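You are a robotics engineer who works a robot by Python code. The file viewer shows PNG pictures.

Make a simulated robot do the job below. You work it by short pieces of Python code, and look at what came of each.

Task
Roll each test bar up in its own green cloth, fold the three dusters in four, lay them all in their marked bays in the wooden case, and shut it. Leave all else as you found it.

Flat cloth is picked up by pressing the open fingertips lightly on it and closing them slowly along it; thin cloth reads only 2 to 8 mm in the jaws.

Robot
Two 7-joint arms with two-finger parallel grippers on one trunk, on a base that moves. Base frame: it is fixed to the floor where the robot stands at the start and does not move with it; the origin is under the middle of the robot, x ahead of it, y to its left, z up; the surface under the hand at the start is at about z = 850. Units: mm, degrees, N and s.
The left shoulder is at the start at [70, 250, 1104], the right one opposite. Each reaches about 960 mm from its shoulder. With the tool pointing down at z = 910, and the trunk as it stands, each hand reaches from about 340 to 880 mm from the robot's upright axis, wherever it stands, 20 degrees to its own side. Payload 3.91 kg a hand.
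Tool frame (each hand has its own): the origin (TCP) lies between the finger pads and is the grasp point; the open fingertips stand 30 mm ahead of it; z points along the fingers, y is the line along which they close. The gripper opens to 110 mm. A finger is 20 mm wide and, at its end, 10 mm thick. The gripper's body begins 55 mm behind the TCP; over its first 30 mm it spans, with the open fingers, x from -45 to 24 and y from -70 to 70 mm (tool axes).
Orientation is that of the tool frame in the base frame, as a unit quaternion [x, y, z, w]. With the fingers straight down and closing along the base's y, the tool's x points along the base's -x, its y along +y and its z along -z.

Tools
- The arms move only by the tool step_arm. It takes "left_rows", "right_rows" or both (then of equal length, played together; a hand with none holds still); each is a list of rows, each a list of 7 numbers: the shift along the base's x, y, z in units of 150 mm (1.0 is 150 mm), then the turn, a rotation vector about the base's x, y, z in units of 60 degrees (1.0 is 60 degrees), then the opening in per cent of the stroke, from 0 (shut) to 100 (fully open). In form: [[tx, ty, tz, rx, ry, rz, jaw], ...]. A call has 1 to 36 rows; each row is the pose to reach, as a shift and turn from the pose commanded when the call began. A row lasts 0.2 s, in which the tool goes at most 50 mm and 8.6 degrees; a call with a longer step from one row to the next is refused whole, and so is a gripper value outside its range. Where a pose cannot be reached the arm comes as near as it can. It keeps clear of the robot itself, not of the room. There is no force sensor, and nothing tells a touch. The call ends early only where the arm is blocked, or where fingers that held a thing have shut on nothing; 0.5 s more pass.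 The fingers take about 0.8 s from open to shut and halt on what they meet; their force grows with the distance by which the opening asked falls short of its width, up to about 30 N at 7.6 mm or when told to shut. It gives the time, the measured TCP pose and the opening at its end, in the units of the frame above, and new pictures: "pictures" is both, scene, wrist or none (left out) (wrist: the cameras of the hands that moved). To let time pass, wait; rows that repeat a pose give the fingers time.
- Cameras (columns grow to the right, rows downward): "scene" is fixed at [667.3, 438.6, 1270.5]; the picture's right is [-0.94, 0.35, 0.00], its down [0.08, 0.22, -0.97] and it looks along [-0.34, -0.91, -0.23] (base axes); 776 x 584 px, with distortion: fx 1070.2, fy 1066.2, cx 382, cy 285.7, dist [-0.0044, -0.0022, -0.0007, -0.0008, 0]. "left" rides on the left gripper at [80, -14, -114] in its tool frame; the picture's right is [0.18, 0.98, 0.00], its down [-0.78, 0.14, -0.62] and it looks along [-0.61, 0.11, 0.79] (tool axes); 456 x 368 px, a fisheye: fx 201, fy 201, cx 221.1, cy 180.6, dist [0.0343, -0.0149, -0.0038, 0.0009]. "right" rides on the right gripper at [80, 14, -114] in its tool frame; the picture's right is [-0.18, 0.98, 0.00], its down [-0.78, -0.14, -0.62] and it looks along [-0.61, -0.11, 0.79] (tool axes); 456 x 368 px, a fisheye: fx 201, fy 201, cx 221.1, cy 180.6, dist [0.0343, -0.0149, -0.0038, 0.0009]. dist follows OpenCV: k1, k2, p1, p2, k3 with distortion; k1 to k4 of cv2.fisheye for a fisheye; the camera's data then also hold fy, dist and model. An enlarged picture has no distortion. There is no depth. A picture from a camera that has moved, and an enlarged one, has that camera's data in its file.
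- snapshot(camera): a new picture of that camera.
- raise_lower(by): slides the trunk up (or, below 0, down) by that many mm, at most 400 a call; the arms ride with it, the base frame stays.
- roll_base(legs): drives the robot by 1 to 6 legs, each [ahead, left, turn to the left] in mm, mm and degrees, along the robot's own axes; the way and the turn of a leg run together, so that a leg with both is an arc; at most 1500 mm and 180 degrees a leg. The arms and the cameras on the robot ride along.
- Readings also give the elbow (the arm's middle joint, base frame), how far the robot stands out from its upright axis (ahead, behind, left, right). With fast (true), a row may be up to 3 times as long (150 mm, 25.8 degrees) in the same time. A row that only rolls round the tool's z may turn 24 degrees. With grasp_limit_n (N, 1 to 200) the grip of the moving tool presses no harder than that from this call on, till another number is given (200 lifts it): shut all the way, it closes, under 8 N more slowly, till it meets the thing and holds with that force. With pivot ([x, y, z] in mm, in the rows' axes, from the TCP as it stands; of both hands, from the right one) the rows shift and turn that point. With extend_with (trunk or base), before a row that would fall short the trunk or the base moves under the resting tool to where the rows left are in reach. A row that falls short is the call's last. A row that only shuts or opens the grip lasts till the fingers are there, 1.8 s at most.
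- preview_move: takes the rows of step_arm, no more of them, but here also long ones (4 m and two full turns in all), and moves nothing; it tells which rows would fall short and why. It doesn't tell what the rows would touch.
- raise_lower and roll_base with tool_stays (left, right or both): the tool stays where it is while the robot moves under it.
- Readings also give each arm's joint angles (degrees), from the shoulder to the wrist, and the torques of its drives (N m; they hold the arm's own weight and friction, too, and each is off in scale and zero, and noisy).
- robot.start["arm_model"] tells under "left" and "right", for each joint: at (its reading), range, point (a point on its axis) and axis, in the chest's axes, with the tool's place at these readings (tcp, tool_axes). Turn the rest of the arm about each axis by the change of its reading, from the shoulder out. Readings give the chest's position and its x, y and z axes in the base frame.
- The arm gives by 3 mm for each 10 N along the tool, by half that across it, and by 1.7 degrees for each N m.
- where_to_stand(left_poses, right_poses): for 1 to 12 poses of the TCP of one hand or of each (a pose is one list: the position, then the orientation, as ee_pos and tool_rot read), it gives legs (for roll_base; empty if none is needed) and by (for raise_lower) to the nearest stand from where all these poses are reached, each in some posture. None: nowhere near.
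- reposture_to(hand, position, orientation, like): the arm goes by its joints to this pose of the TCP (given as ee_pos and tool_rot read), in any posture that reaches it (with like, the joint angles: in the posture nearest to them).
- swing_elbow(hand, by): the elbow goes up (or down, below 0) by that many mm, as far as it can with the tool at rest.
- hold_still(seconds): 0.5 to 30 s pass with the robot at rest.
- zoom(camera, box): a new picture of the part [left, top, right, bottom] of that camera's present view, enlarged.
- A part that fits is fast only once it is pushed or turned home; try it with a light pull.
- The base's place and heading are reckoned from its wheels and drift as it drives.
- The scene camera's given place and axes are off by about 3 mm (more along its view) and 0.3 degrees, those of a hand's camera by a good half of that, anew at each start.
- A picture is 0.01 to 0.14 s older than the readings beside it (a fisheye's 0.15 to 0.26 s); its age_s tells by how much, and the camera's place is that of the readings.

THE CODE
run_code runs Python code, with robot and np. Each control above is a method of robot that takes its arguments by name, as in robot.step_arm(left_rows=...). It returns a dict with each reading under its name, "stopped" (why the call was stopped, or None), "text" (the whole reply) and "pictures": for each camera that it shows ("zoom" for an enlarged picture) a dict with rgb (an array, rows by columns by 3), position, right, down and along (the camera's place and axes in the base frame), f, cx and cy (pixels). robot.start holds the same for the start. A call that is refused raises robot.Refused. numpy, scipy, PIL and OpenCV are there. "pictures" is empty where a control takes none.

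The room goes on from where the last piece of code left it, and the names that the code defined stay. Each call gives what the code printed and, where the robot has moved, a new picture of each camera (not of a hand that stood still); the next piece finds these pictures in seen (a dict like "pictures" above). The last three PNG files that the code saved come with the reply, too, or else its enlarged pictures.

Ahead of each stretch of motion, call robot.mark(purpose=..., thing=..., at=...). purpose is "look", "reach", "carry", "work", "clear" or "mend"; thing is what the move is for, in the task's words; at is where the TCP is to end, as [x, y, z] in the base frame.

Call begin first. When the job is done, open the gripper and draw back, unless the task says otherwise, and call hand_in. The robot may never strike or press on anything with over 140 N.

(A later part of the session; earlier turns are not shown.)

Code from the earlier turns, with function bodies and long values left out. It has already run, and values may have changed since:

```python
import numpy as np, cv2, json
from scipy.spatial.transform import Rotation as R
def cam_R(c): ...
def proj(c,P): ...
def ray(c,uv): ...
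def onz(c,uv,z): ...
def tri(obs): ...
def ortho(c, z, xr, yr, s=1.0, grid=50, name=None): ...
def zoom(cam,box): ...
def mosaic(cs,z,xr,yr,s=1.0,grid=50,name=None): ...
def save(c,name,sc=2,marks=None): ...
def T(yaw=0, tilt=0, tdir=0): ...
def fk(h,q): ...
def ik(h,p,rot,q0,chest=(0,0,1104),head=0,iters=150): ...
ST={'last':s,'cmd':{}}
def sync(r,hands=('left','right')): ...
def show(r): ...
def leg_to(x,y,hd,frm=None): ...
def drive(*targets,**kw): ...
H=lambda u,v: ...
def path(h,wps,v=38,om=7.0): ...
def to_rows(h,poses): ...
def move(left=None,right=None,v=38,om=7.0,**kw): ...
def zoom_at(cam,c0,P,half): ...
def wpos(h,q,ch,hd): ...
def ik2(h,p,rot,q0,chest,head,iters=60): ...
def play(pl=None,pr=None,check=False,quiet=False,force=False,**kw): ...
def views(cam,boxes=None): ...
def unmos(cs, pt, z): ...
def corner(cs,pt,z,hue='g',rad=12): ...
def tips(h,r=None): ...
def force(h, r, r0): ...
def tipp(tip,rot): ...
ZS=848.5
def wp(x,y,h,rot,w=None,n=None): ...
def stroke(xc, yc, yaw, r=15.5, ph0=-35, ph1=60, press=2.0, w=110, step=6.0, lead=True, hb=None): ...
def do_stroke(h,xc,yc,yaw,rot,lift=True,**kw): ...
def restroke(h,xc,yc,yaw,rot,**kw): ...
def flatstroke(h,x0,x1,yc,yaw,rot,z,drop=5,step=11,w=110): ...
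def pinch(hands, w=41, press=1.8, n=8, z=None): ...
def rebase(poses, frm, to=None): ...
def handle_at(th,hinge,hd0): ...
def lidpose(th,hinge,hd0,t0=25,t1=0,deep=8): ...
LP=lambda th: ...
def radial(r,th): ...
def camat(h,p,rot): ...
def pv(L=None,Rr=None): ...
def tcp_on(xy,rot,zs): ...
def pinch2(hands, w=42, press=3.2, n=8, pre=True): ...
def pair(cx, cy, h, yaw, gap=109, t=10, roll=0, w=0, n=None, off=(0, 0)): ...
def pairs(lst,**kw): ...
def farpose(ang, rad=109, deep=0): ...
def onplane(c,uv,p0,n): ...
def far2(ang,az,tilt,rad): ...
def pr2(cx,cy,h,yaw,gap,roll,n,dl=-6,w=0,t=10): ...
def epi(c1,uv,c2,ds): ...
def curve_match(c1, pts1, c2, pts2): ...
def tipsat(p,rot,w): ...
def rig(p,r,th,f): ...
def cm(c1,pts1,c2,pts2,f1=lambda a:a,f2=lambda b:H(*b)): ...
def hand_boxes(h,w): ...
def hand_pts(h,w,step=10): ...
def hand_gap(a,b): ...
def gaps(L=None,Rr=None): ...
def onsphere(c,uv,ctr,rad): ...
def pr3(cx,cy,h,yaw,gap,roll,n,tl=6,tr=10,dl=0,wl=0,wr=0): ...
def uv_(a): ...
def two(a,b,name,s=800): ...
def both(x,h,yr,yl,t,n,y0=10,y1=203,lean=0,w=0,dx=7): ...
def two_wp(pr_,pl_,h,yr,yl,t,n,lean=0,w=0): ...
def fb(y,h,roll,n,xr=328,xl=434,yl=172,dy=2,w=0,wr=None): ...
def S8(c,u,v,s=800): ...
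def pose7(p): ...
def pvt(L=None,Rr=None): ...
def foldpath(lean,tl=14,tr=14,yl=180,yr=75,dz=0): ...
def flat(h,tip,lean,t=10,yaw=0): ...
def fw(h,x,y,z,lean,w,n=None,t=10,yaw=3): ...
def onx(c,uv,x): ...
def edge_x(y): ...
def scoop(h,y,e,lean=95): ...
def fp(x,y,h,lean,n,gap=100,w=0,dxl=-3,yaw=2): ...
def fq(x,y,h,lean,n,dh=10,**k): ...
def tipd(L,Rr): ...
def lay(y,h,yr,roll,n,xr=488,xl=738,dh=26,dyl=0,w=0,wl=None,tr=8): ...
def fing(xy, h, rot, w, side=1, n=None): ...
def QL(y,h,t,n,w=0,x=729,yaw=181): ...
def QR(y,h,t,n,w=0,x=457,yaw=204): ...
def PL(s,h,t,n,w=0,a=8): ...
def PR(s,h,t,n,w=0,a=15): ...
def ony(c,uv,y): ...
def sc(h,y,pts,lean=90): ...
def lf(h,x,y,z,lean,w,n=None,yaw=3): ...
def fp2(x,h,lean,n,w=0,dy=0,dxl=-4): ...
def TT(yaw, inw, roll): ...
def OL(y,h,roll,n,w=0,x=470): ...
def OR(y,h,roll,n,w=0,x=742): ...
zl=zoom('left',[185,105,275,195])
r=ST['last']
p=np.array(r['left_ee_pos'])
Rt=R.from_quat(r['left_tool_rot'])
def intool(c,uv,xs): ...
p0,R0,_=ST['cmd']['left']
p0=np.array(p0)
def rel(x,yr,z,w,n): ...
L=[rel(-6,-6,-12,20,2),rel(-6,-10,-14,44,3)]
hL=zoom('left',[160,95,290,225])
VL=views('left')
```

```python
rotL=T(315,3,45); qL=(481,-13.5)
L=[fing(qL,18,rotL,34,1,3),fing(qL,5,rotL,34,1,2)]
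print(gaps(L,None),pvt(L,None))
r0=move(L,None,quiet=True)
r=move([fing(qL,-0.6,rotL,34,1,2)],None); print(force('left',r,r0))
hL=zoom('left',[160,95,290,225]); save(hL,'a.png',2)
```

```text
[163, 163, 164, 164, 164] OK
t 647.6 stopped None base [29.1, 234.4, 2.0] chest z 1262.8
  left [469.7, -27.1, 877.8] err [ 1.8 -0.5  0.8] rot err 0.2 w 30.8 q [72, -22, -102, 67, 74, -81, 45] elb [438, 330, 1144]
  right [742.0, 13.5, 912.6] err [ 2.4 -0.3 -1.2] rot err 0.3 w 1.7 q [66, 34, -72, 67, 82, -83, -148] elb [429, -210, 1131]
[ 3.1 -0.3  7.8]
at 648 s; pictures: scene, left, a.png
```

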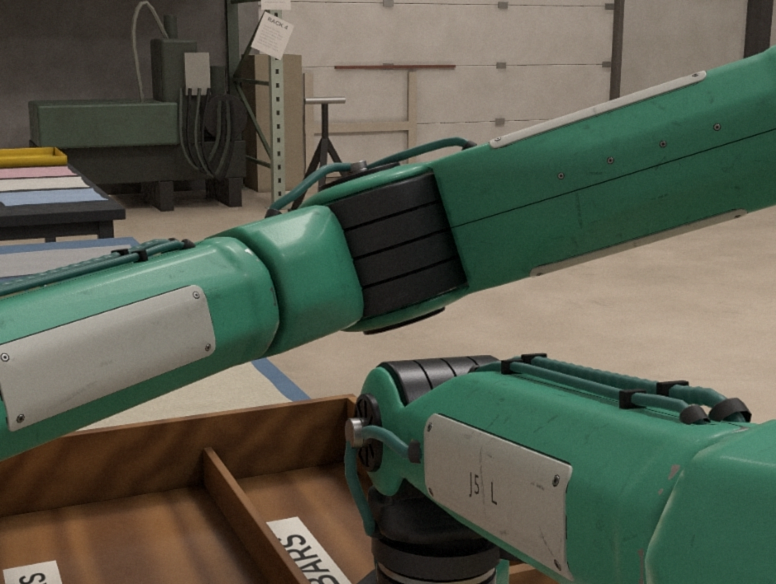

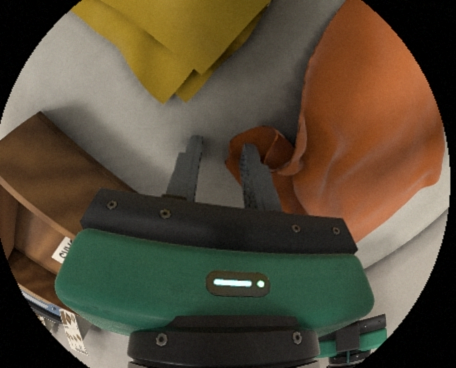

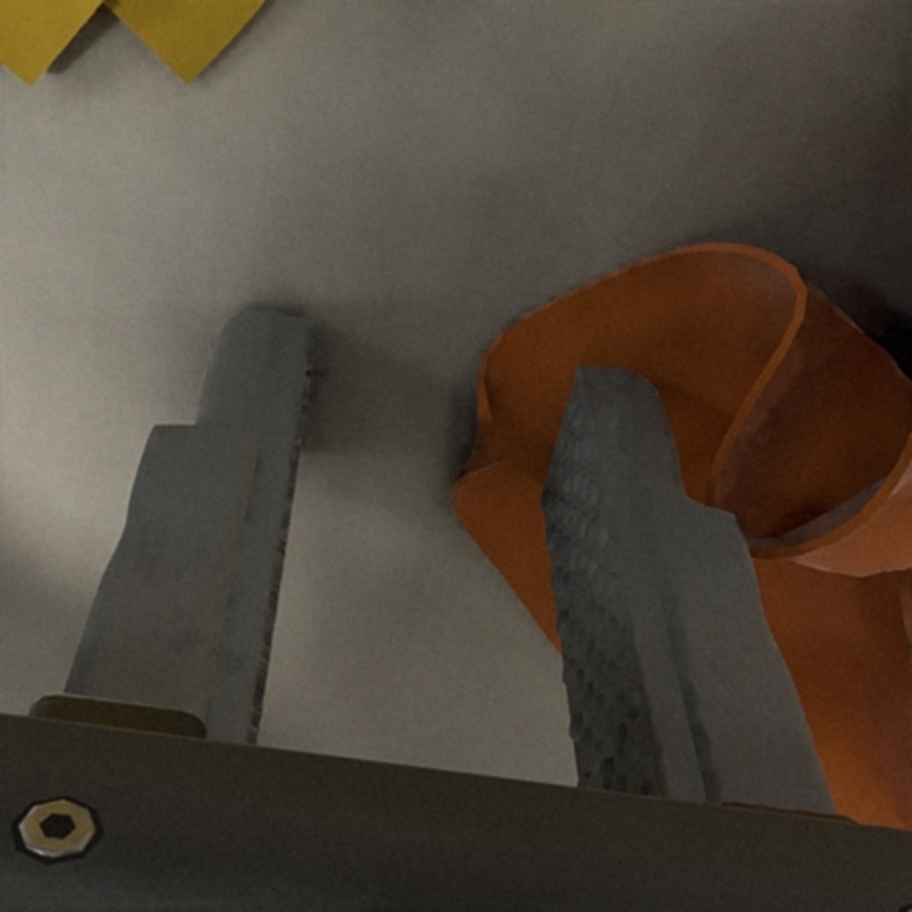

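```python
L=[fing(qL,-0.2,rotL,24,1,2),fing(qL,-0.2,rotL,12,1,3),fing(qL,0.2,rotL,0,1,4)]
r=move(L,None)
save(zoom('left',[160,95,290,225]),'a.png',2)
```

```text
t 649.9 stopped None base [29.1, 234.4, 2.0] chest z 1262.7
  left [480.7, -15.5, 878.1] err [ 0.8 -0.9 -0.6] rot err 0.2 w 1.7 q [72, -20, -101, 68, 73, -81, 44] elb [443, 342, 1144]
  right [742.0, 13.3, 912.5] err [ 2.4 -0.5 -1.3] rot err 0.3 w 1.7 q [66, 34, -72, 67, 82, -83, -148] elb [429, -210, 1131]
at 650 s; pictures: scene, left, a.png
```

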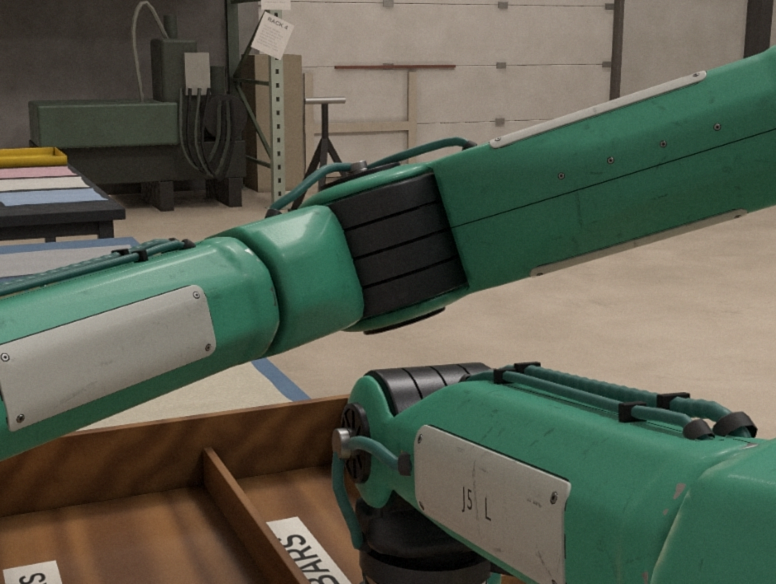

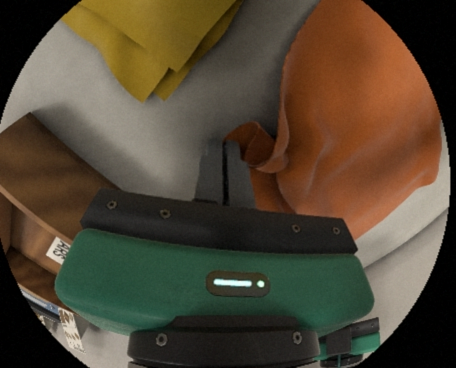

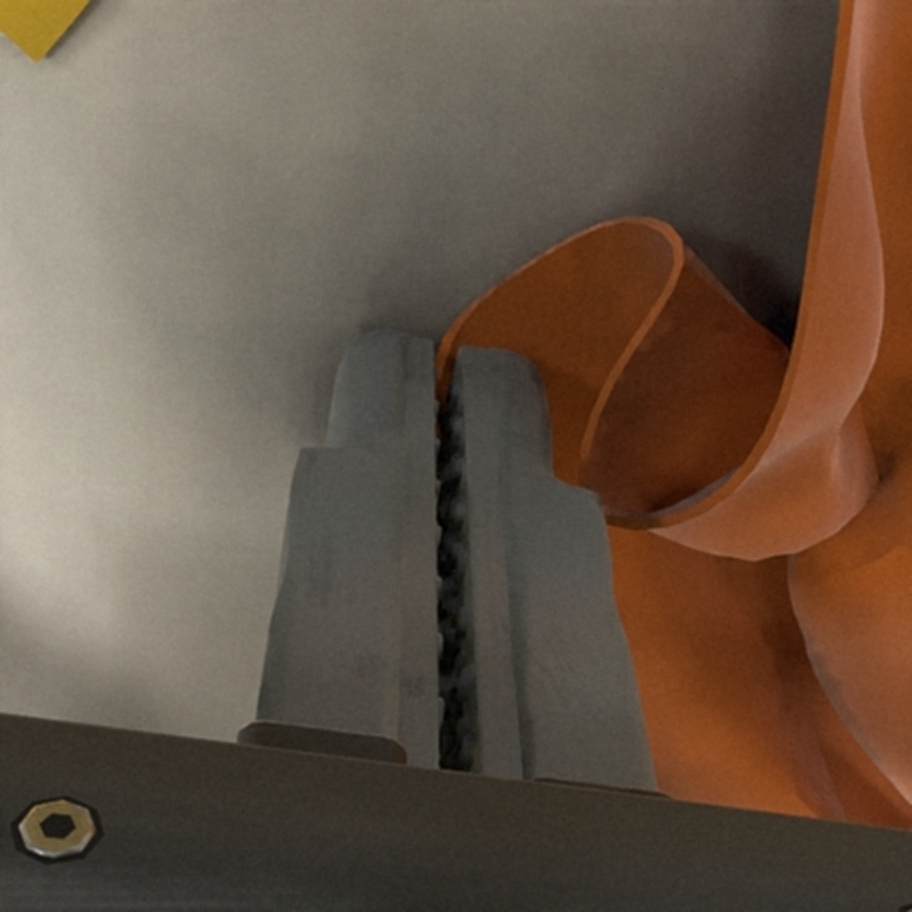

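```python
L=[wp(476,-12,50,TT(325,6,-4),0,2),wp(472,40,150,TT(345,12,-4),0,3),OL(150,260,0,4,x=471),OL(268,318,0,3)]
Rr=[OR(14,60,-10,2,x=740),OR(48,150,-4,3,x=740),OR(152,260,0,4,x=741),OR(268,318,0,3)]
print(tipd(L,Rr),gaps(L,Rr),pvt(L,Rr))
if min(gaps(L,Rr))>15 and pvt(L,Rr)=='OK':
    robot.mark(purpose='work',thing='orange duster',at=list(L[-1][0]))
    move(L,Rr)
    two(zoom('left',[130,30,310,210]),zoom('right',[150,60,290,200]),'a.png')
```

```text
[263, 265, 267, 268, 268, 269, 269, 269, 270, 271, 271, 272, 272] [161, 172, 183, 189, 193, 196, 199, 201, 203, 203, 204, 204, 205] OK
t 653.7 stopped None base [29.1, 234.4, 2.0] chest z 1262.7
  left [464.3, 268.5, 1194.1] err [ 1.6  0.5 -1.5] rot err 0.4 w 1.3 q [100, 23, -80, 122, 91, -98, 97] elb [452, 634, 1333]
  right [746.1, 267.5, 1195.4] err [ 2.5 -0.5 -1.1] rot err 0.4 w 1.7 q [93, 1, -72, 50, 82, -108, -130] elb [503, 8, 1290]
at 654 s; pictures: scene, right, left, a.png
```

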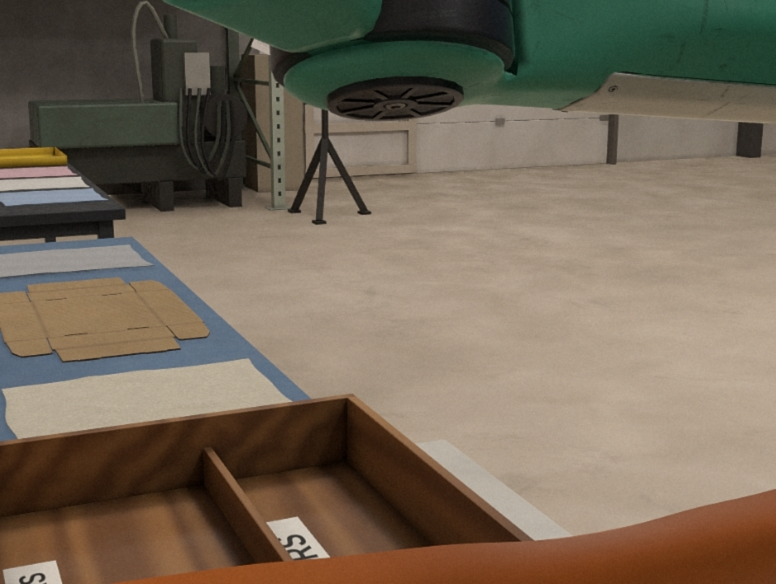

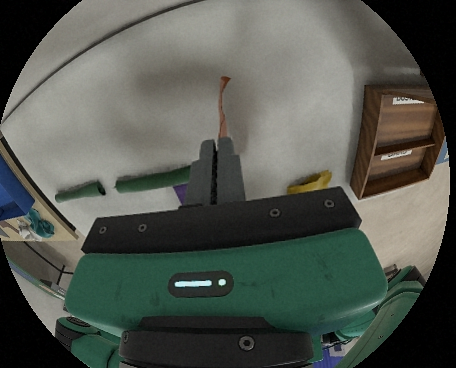

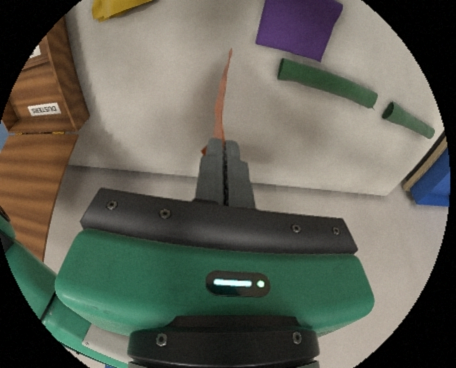

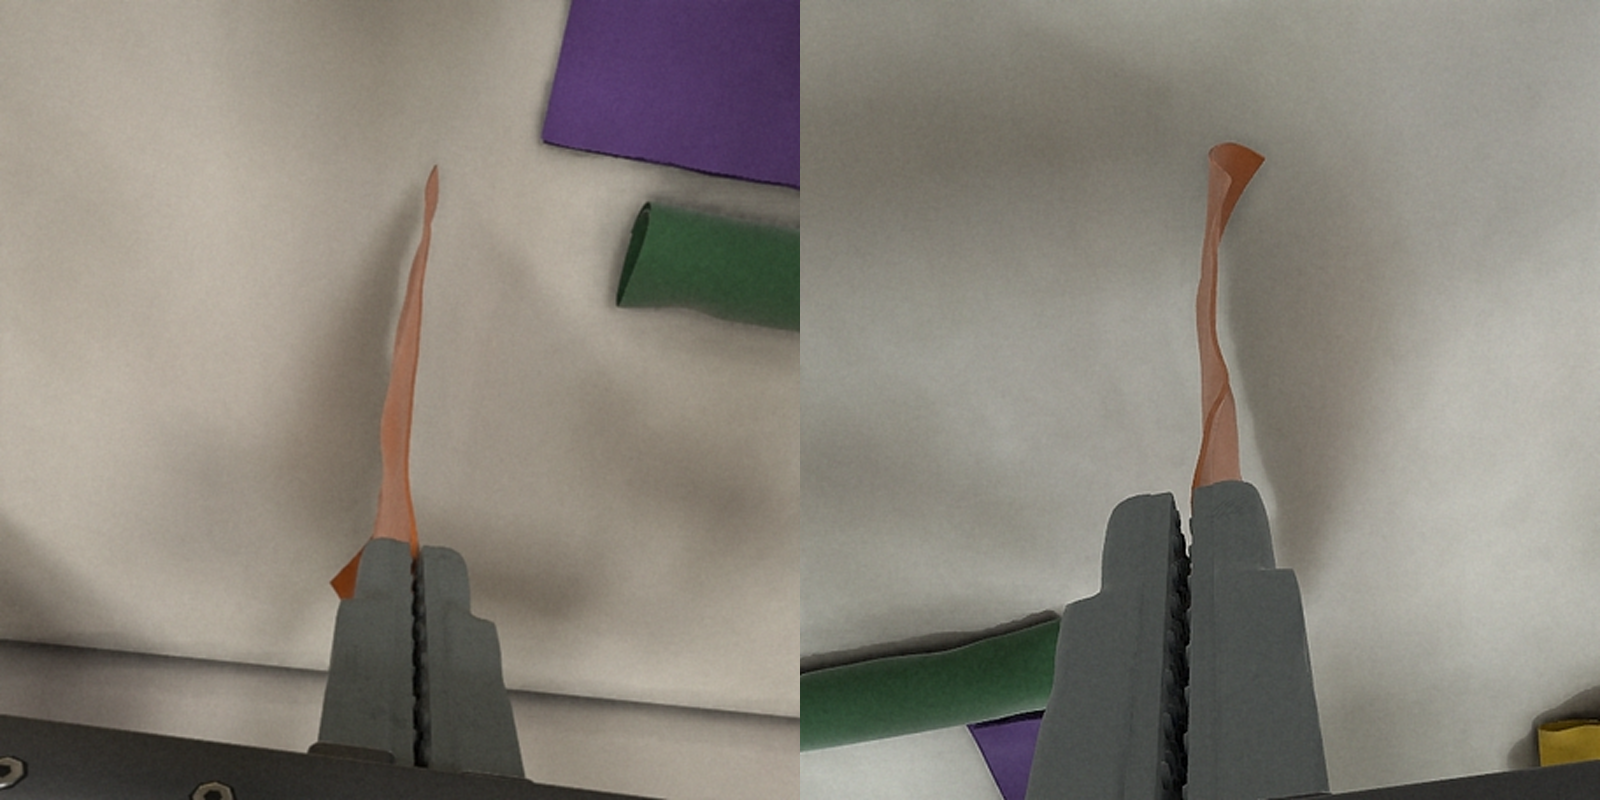

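```python
def OL(y,h,roll,n,w=0,x=472): return wp(x,y,h,TT(360,14,roll),w,n)
pp=[(256,296,0,1),(222,272,0,2),(180,232,0,2),(130,182,-4,2),(80,130,-8,2),(38,84,-12,2),(10,56,-14,2)]
L=[OL(*p) for p in pp]; Rr=[OR(*p) for p in pp]
print(tipd(L,Rr),gaps(L,Rr),pvt(L,Rr))
if min(gaps(L,Rr))>15 and pvt(L,Rr)=='OK':
    robot.mark(purpose='work',thing='orange duster',at=list(L[-1][0]))
    move(L,Rr)
    VL=views('left'); VR=views('right')
    two(VL[0],VR[0],'a.png')
    mosaic(VL,ZS+2,(380,800),(-50,330),2,50,'b.png')
    mosaic(VR,ZS+2,(380,800),(-50,330),2,50,'c.png')
```

```text
[270, 270, 270, 270, 270, 270, 270, 270, 270, 270, 270, 270, 270] [203, 203, 203, 203, 203, 202, 202, 202, 202, 202, 202, 202, 202] OK
t 659.2 stopped None base [29.1, 234.4, 2.0] chest z 1263.3
  left [466.2, 2.3, 930.6] err [ 1.4 -0.5 -2.1] rot err 0.2 w 1.3 q [79, -23, -104, 74, 71, -94, 98] elb [446, 319, 1191]
  right [745.5, 1.5, 931.5] err [ 1.9 -1.2 -2.1] rot err 0.4 w 1.7 q [67, 35, -69, 67, 83, -84, -150] elb [426, -218, 1135]
at 659 s; pictures: scene, right, left, a.png, b.png, c.png
```

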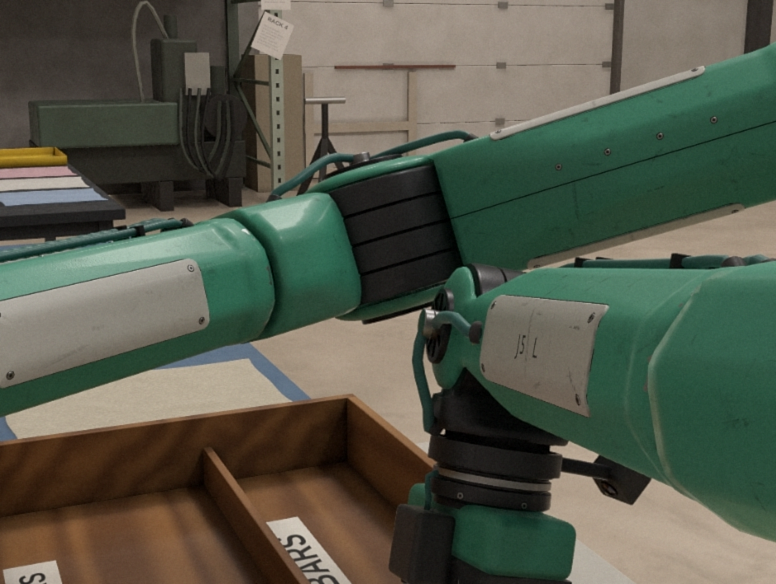

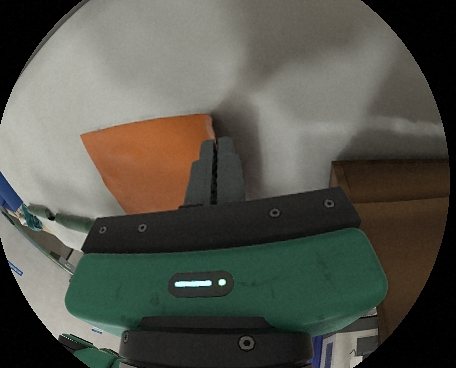

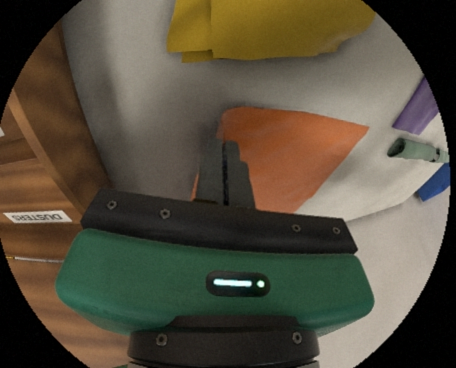

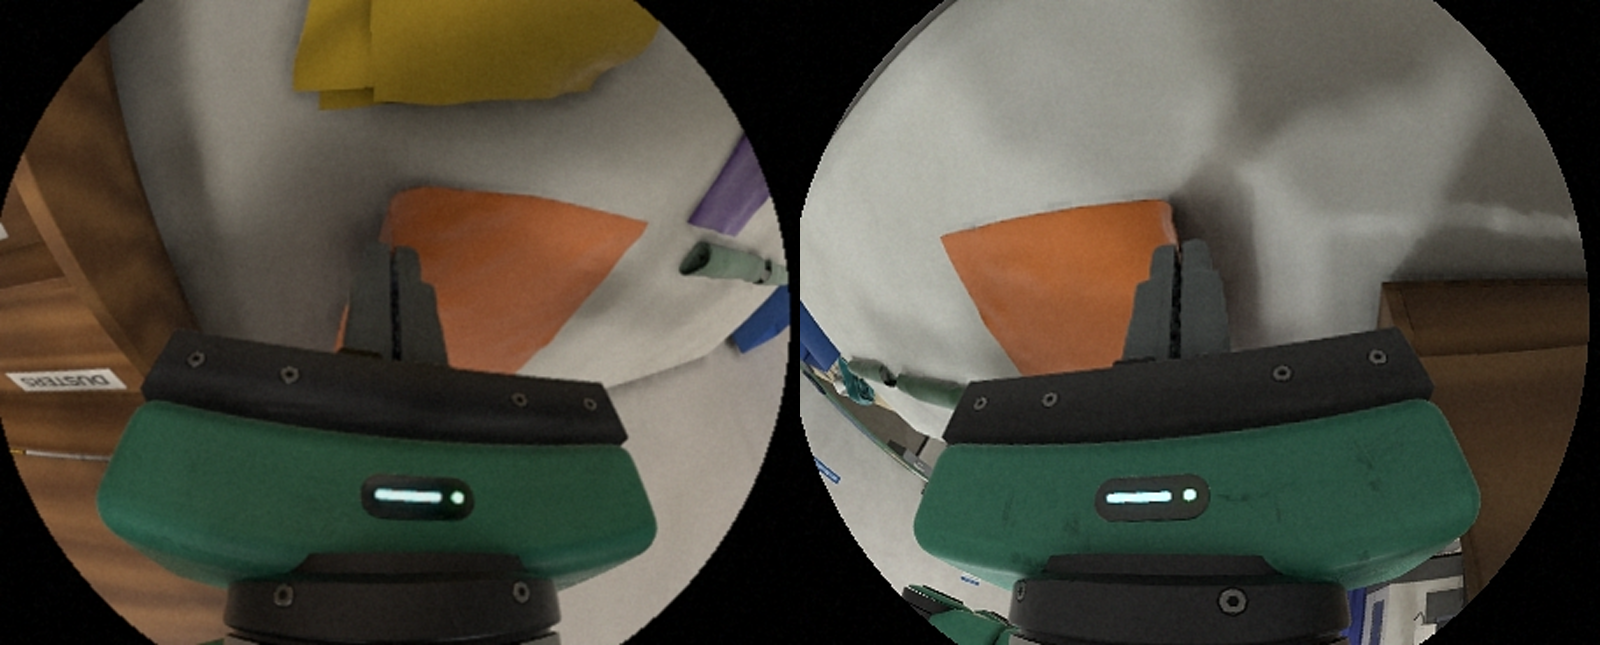

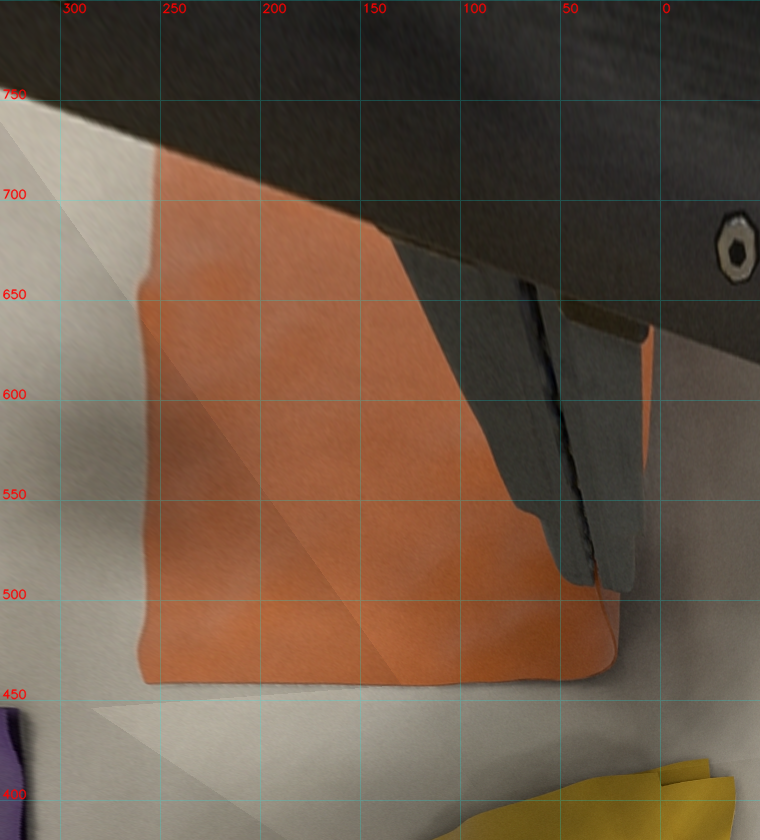

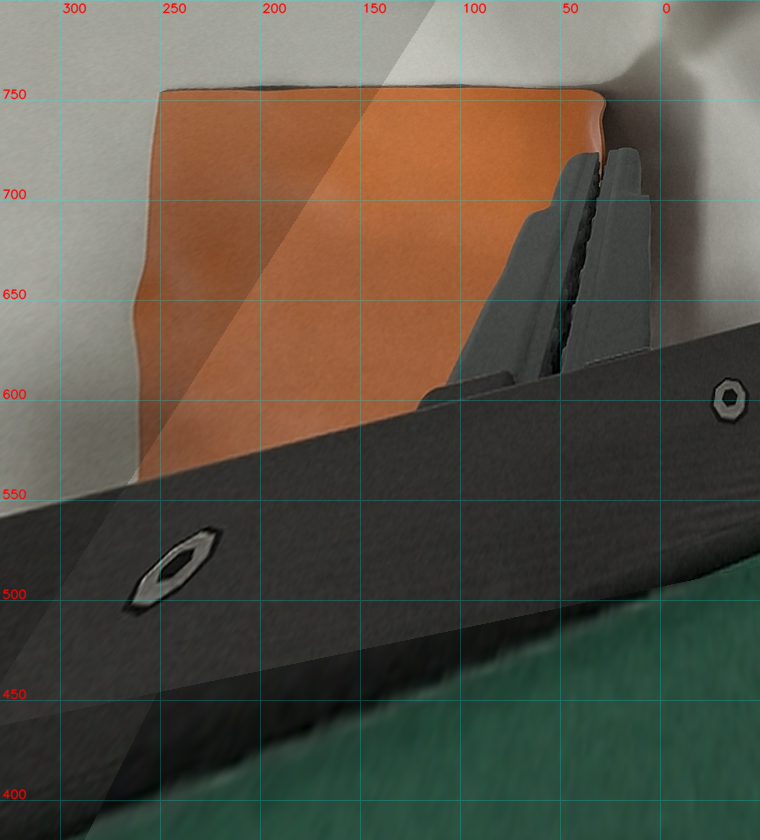

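```python
def FL(s,h,roll,n,w=0): return OL(256-s,h,roll,n,w,x=470)
def FR(s,h,roll,n,w=0): return OR(251-s,h,roll,n,w,x=741)
pp=[(208,94,-6,2),(160,132,2,2),(124,110,12,2),(88,76,20,2),(56,46,24,2)]
L=[FL(*p) for p in pp]; Rr=[FR(*p) for p in pp]
print(tipd(L,Rr),gaps(L,Rr),pvt(L,Rr))
print(pvt(L+[FL(10,14,26,3)],Rr+[FR(12,14,24,3)]))
if min(gaps(L,Rr))>15 and pvt(L,Rr)=='OK':
    move(L,Rr)
    VL=views('left'); VR=views('right')
    two(VL[0],VR[0],'a.png')
    mosaic(VL,ZS+2,(380,800),(-50,330),2,50,'b.png')
    mosaic(VR,ZS+2,(380,800),(-50,330),2,50,'c.png')
```

```text
[271, 271, 271, 271, 271, 271, 271, 271, 271, 271] [202, 203, 203, 204, 203, 203, 202, 202, 202, 202] OK
OK
t 661.8 stopped None base [29.1, 234.4, 2.0] chest z 1262.9
  left [464.4, 211.6, 919.7] err [ 1.4 -0.5 -1.3] rot err 0.5 w 1.1 q [71, 26, -100, 120, 48, -61, 100] elb [427, 656, 1139]
  right [745.1, 206.7, 920.5] err [ 2.6 -0.5 -1.4] rot err 0.3 w 1.7 q [75, -2, -89, 43, 65, -100, -132] elb [490, 28, 1163]
at 662 s; pictures: scene, right, left, a.png, b.png, c.png
```

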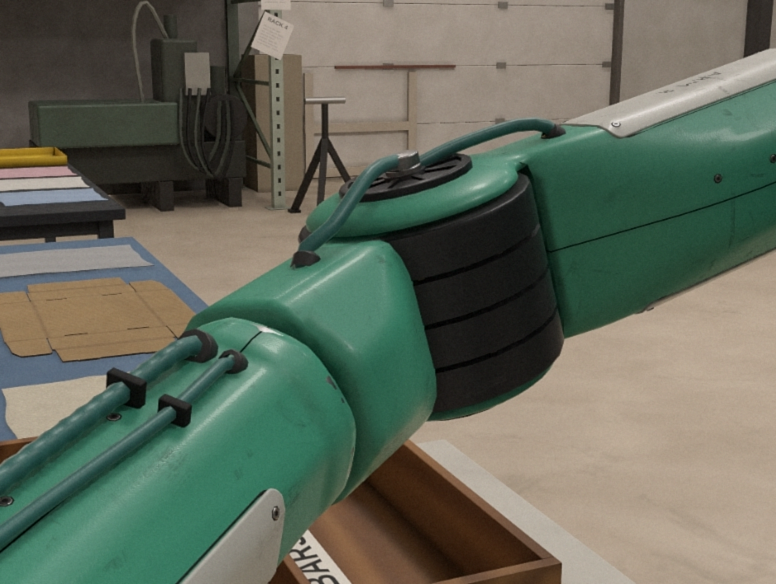

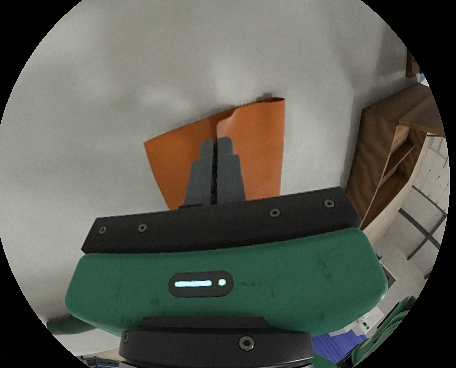

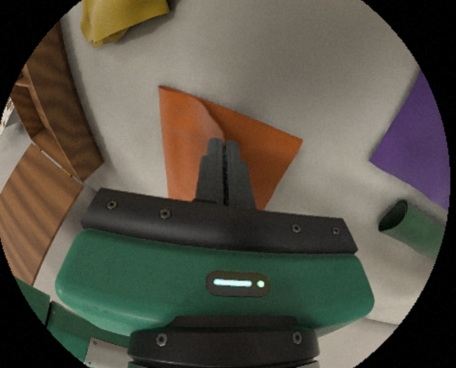

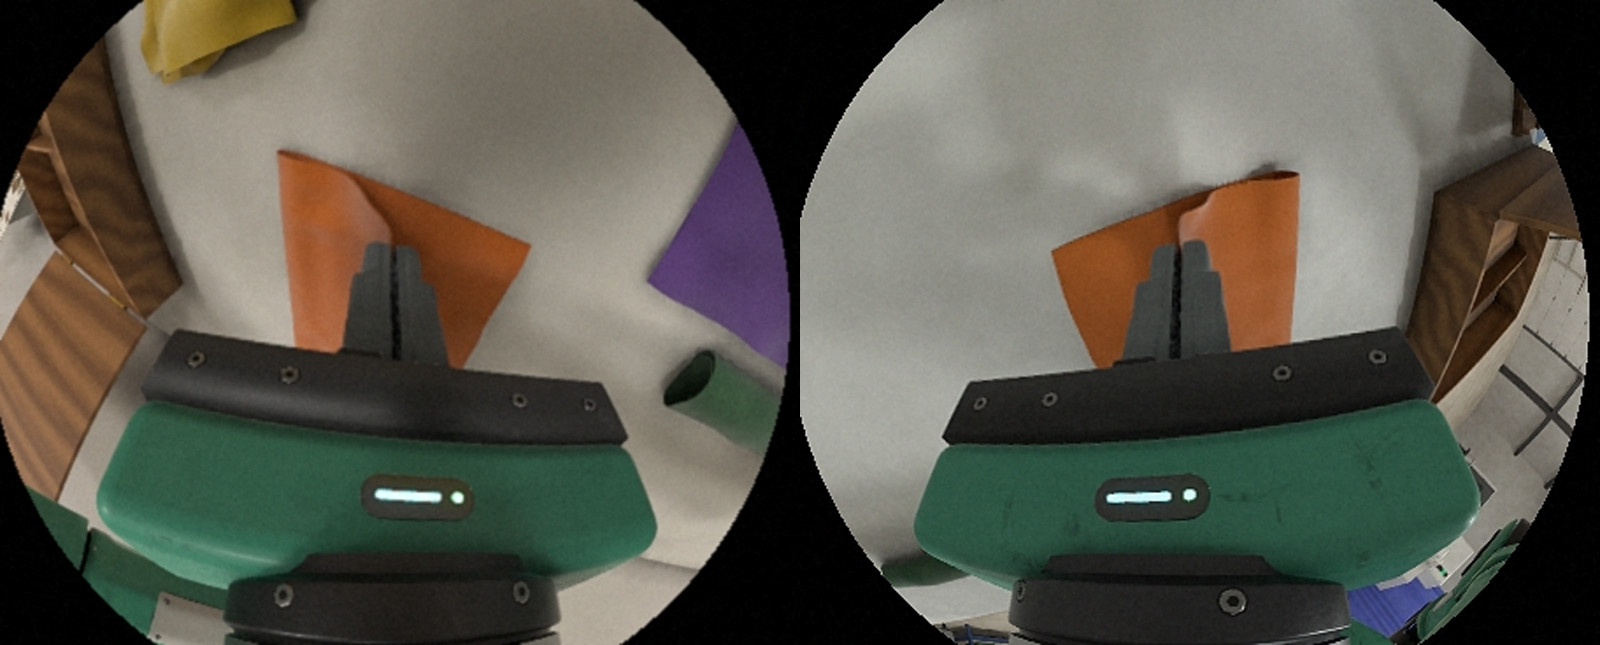

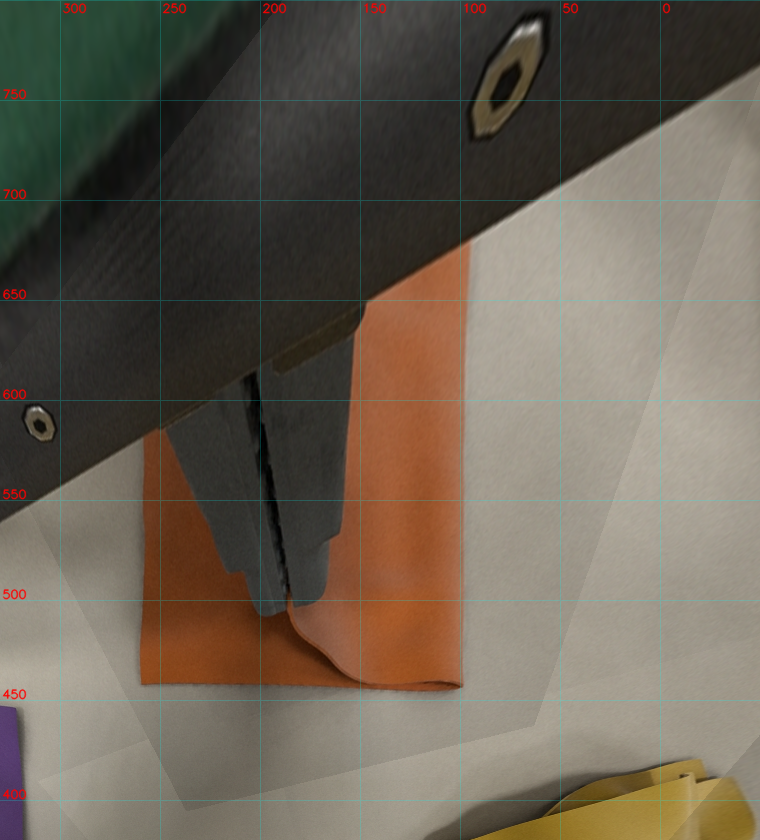

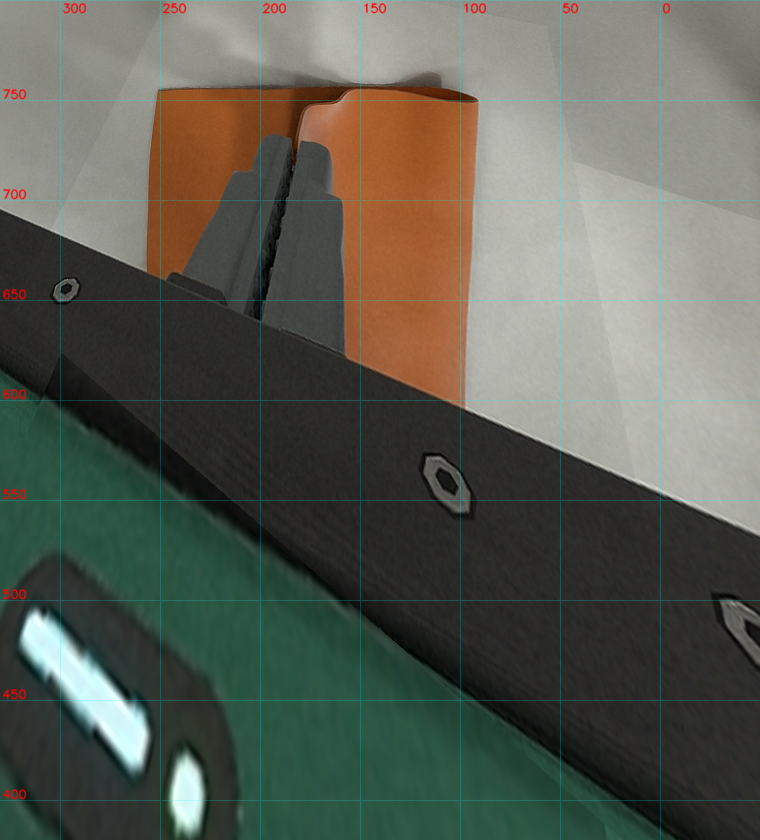

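```python
L=[FL(32,40,26,2),FL(10,15,26,2)]; Rr=[FR(34,38,24,2),FR(13,15,24,2)]
print(tipd(L,Rr),gaps(L,Rr),pvt(L,Rr))
move(L,Rr)
VL=views('left'); VR=views('right')
mosaic(VL,ZS+2,(380,800),(-50,330),1.5,50,'b.png')
mosaic(VR,ZS+2,(380,800),(-50,330),1.5,50,'c.png')
L=[FL(9,14,20,1,w=12),FL(-12,19,14,2,w=14),wp(490,260,58,TT(335,6,4),24,3),wp(530,205,52,T(290,0,0),50,4),wp(543,190,26,T(270,0,0),54,3)]
Rr=[FR(12,14,18,1,w=12),FR(-10,19,12,2,w=14),wp(738,250,58,TT(155,0,4),24,3),wp(722,200,52,T(110,0,0),44,4),wp(714,188,26,T(90,0,0),46,3)]
print(gaps(L,Rr),pvt(L,Rr))
```

```text
[271, 271, 271, 271] [202, 202, 202, 202] OK
t 664.7 stopped None base [29.1, 234.4, 2.0] chest z 1262.5
  left [464.0, 259.4, 888.2] err [ 1.   0.4 -1.4] rot err 0.2 w 1.1 q [68, 34, -102, 121, 45, -54, 96] elb [395, 704, 1130]
  right [745.3, 250.3, 889.2] err [ 2.8  0.1 -1.7] rot err 0.3 w 1.7 q [73, -12, -89, 28, 63, -96, -136] elb [472, 97, 1151]
[202, 203, 203, 199, 190, 176, 163, 152, 141, 123, 104, 83, 59, 39, 33, 28, 27] OK
at 665 s; pictures: scene, right, left, b.png, c.png
```

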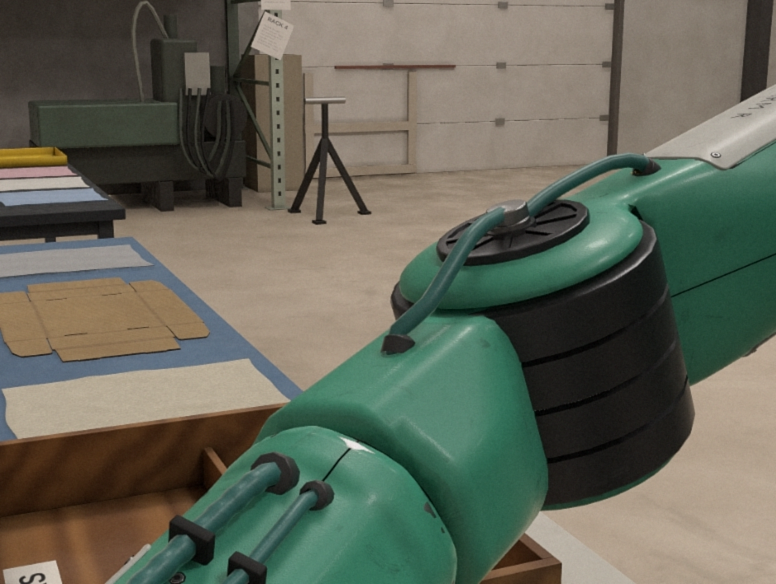

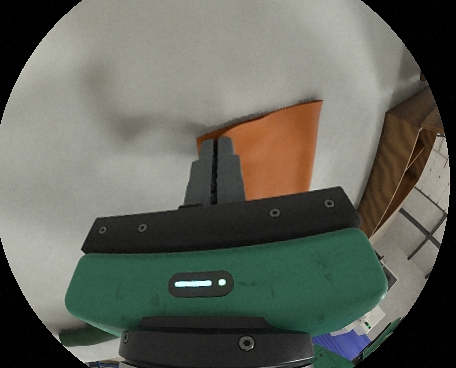

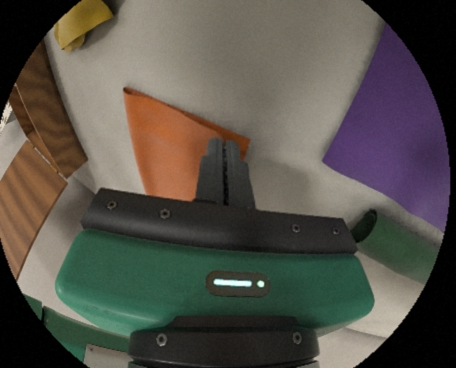

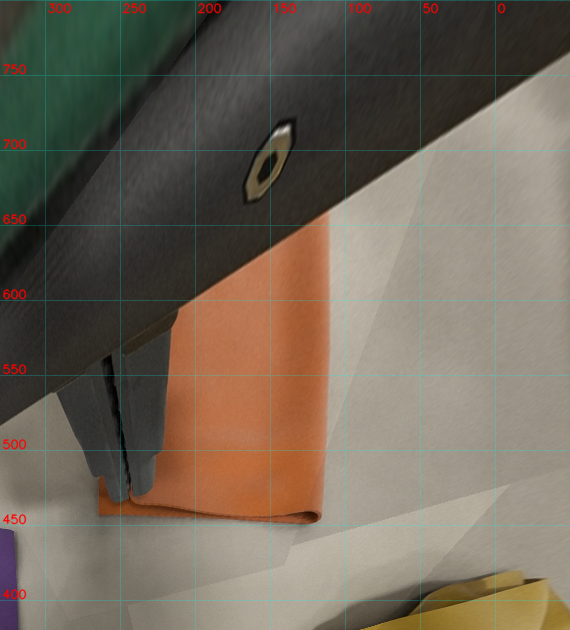

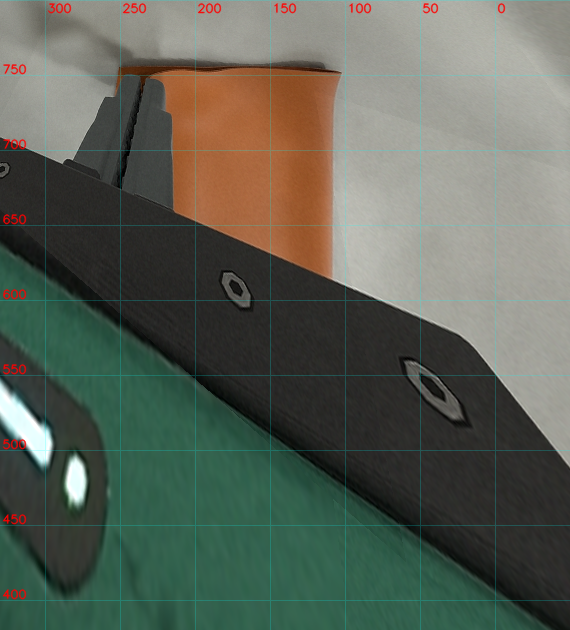

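```python
robot.mark(purpose='reach',thing='orange duster',at=list(L[-1][0]))
move(L,Rr)
VL=views('left'); VR=views('right')
mosaic(VL,ZS+2,(230,800),(-50,350),1.5,50,'b.png')
mosaic(VR,ZS+2,(380,800),(-50,330),1.5,50,'c.png')
```

```text
t 669.3 stopped None base [29.1, 234.4, 2.0] chest z 1262.5
  left [544.4, 188.8, 903.3] err [ 1.4 -1.2 -1.2] rot err 0.1 w 54.1 q [84, 8, -108, 92, 83, -72, -6] elb [482, 535, 1216]
  right [716.9, 187.3, 903.5] err [ 2.9 -0.7 -1. ] rot err 0.4 w 46.7 q [65, 15, -72, 68, 64, -90, -39] elb [465, -89, 1104]
at 669 s; pictures: scene, right, left, b.png, c.png
```

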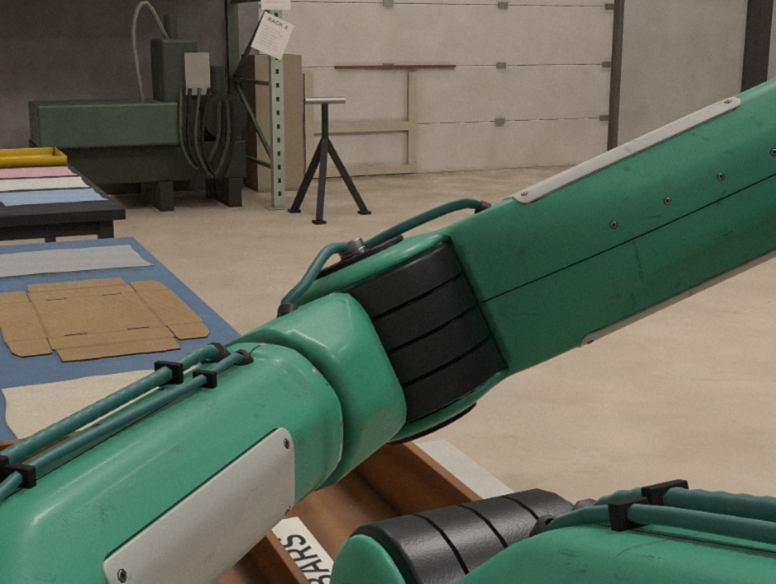

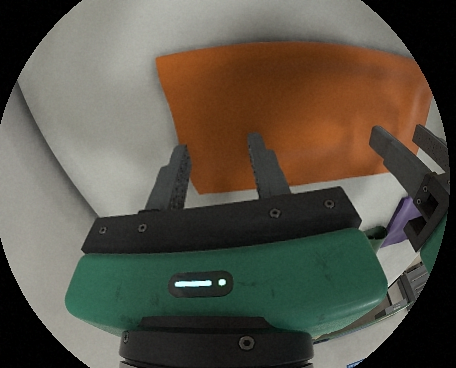

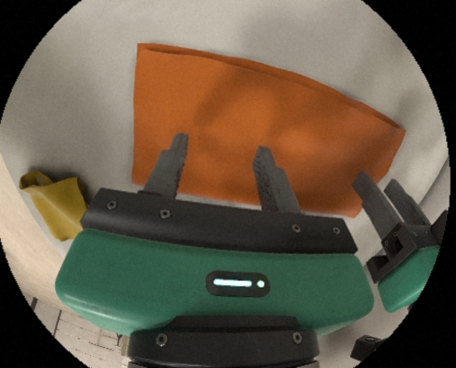

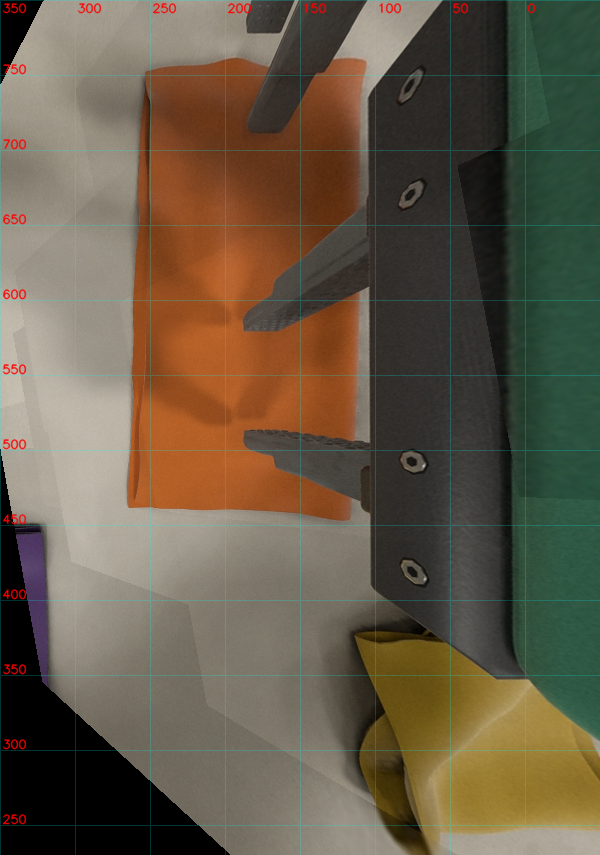

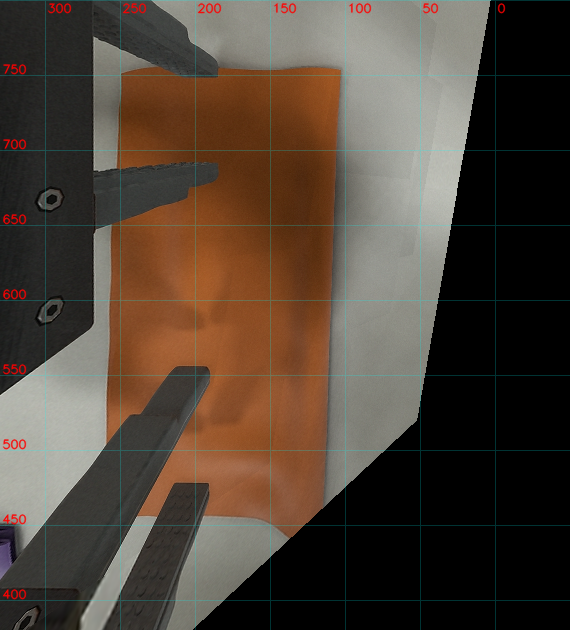

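```python
robot.mark(purpose='work',thing='orange duster',at=[247,218,878])
def press(P,z0={'left':877.5,'right':879.5},need=3.0):
    r0=move(**{h:[([*P[h],886],None,None,2)] for h in P},quiet=True); z=dict(z0)
    for it in range(3):
        r=move(**{h:[([*P[h],z[h]],None,None,1)] for h in P},quiet=True)
        F={h:force(h,r,r0)[2] for h in P}; e={h:(r[h+'_ee_pos'][2]-z[h])-(r0[h+'_ee_pos'][2]-886) for h in P}
        print({h:(z[h],round(F[h],1),round(e[h],1)) for h in P})
        low=[h for h in P if e[h]<0.7]
        if not low: break
        for h in low: z[h]-=1.5
    return z
P={'left':(543,190),'right':(714,186)}
z=press(P)
Z=R.from_euler('z',5.6,degrees=True); c0=np.array([459.,191,0]); c1=np.array([427.,214,0])
a={h:[(c1+Z.apply(np.array([*P[h],0])-c0)+[0,0,z[h]],Z*ST['cmd'][h][1],None,4)] for h in P}
r=move(**a)
r=drive((29.1-264,234.4,2.0))
VL=views('left'); VR=views('right')
two(VL[0],VR[0],'a.png')
mosaic(VL,ZS+2,(100,520),(40,400),2,50,'b.png')
mosaic(VR,ZS+2,(100,520),(40,400),2,50,'c.png')
```

```text
{'left': (877.5, np.float64(5.9), 1.8), 'right': (879.5, np.float64(3.1), 1.2)}
t 672.4 stopped None base [29.1, 234.4, 2.0] chest z 1262.5
  left [512.5, 219.9, 878.2] err [ 1.8 -1.3  0.7] rot err 0.4 w 54.3 q [82, 13, -110, 99, 78, -70, 3] elb [475, 566, 1200]
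  right [683.8, 233.7, 879.7] err [ 2.5 -0.2  0.2] rot err 0.4 w 46.0 q [63, 12, -74, 70, 61, -89, -39] elb [461, -65, 1086]
t 674.4 stopped None base [-241.1, 233.2, 2.3] chest z 1262.6
  left [246.2, 222.1, 878.0] err [0. 0. 0.] rot err 0.0 w 54.1 q [82, 13, -110, 99, 78, -70, 3] elb [207, 567, 1200]
  right [417.8, 236.8, 879.8] err [0. 0. 0.] rot err 0.0 w 45.8 q [63, 12, -74, 70, 61, -89, -39] elb [195, -63, 1087]
at 675 s; pictures: scene, right, left, a.png, b.png, c.png
```

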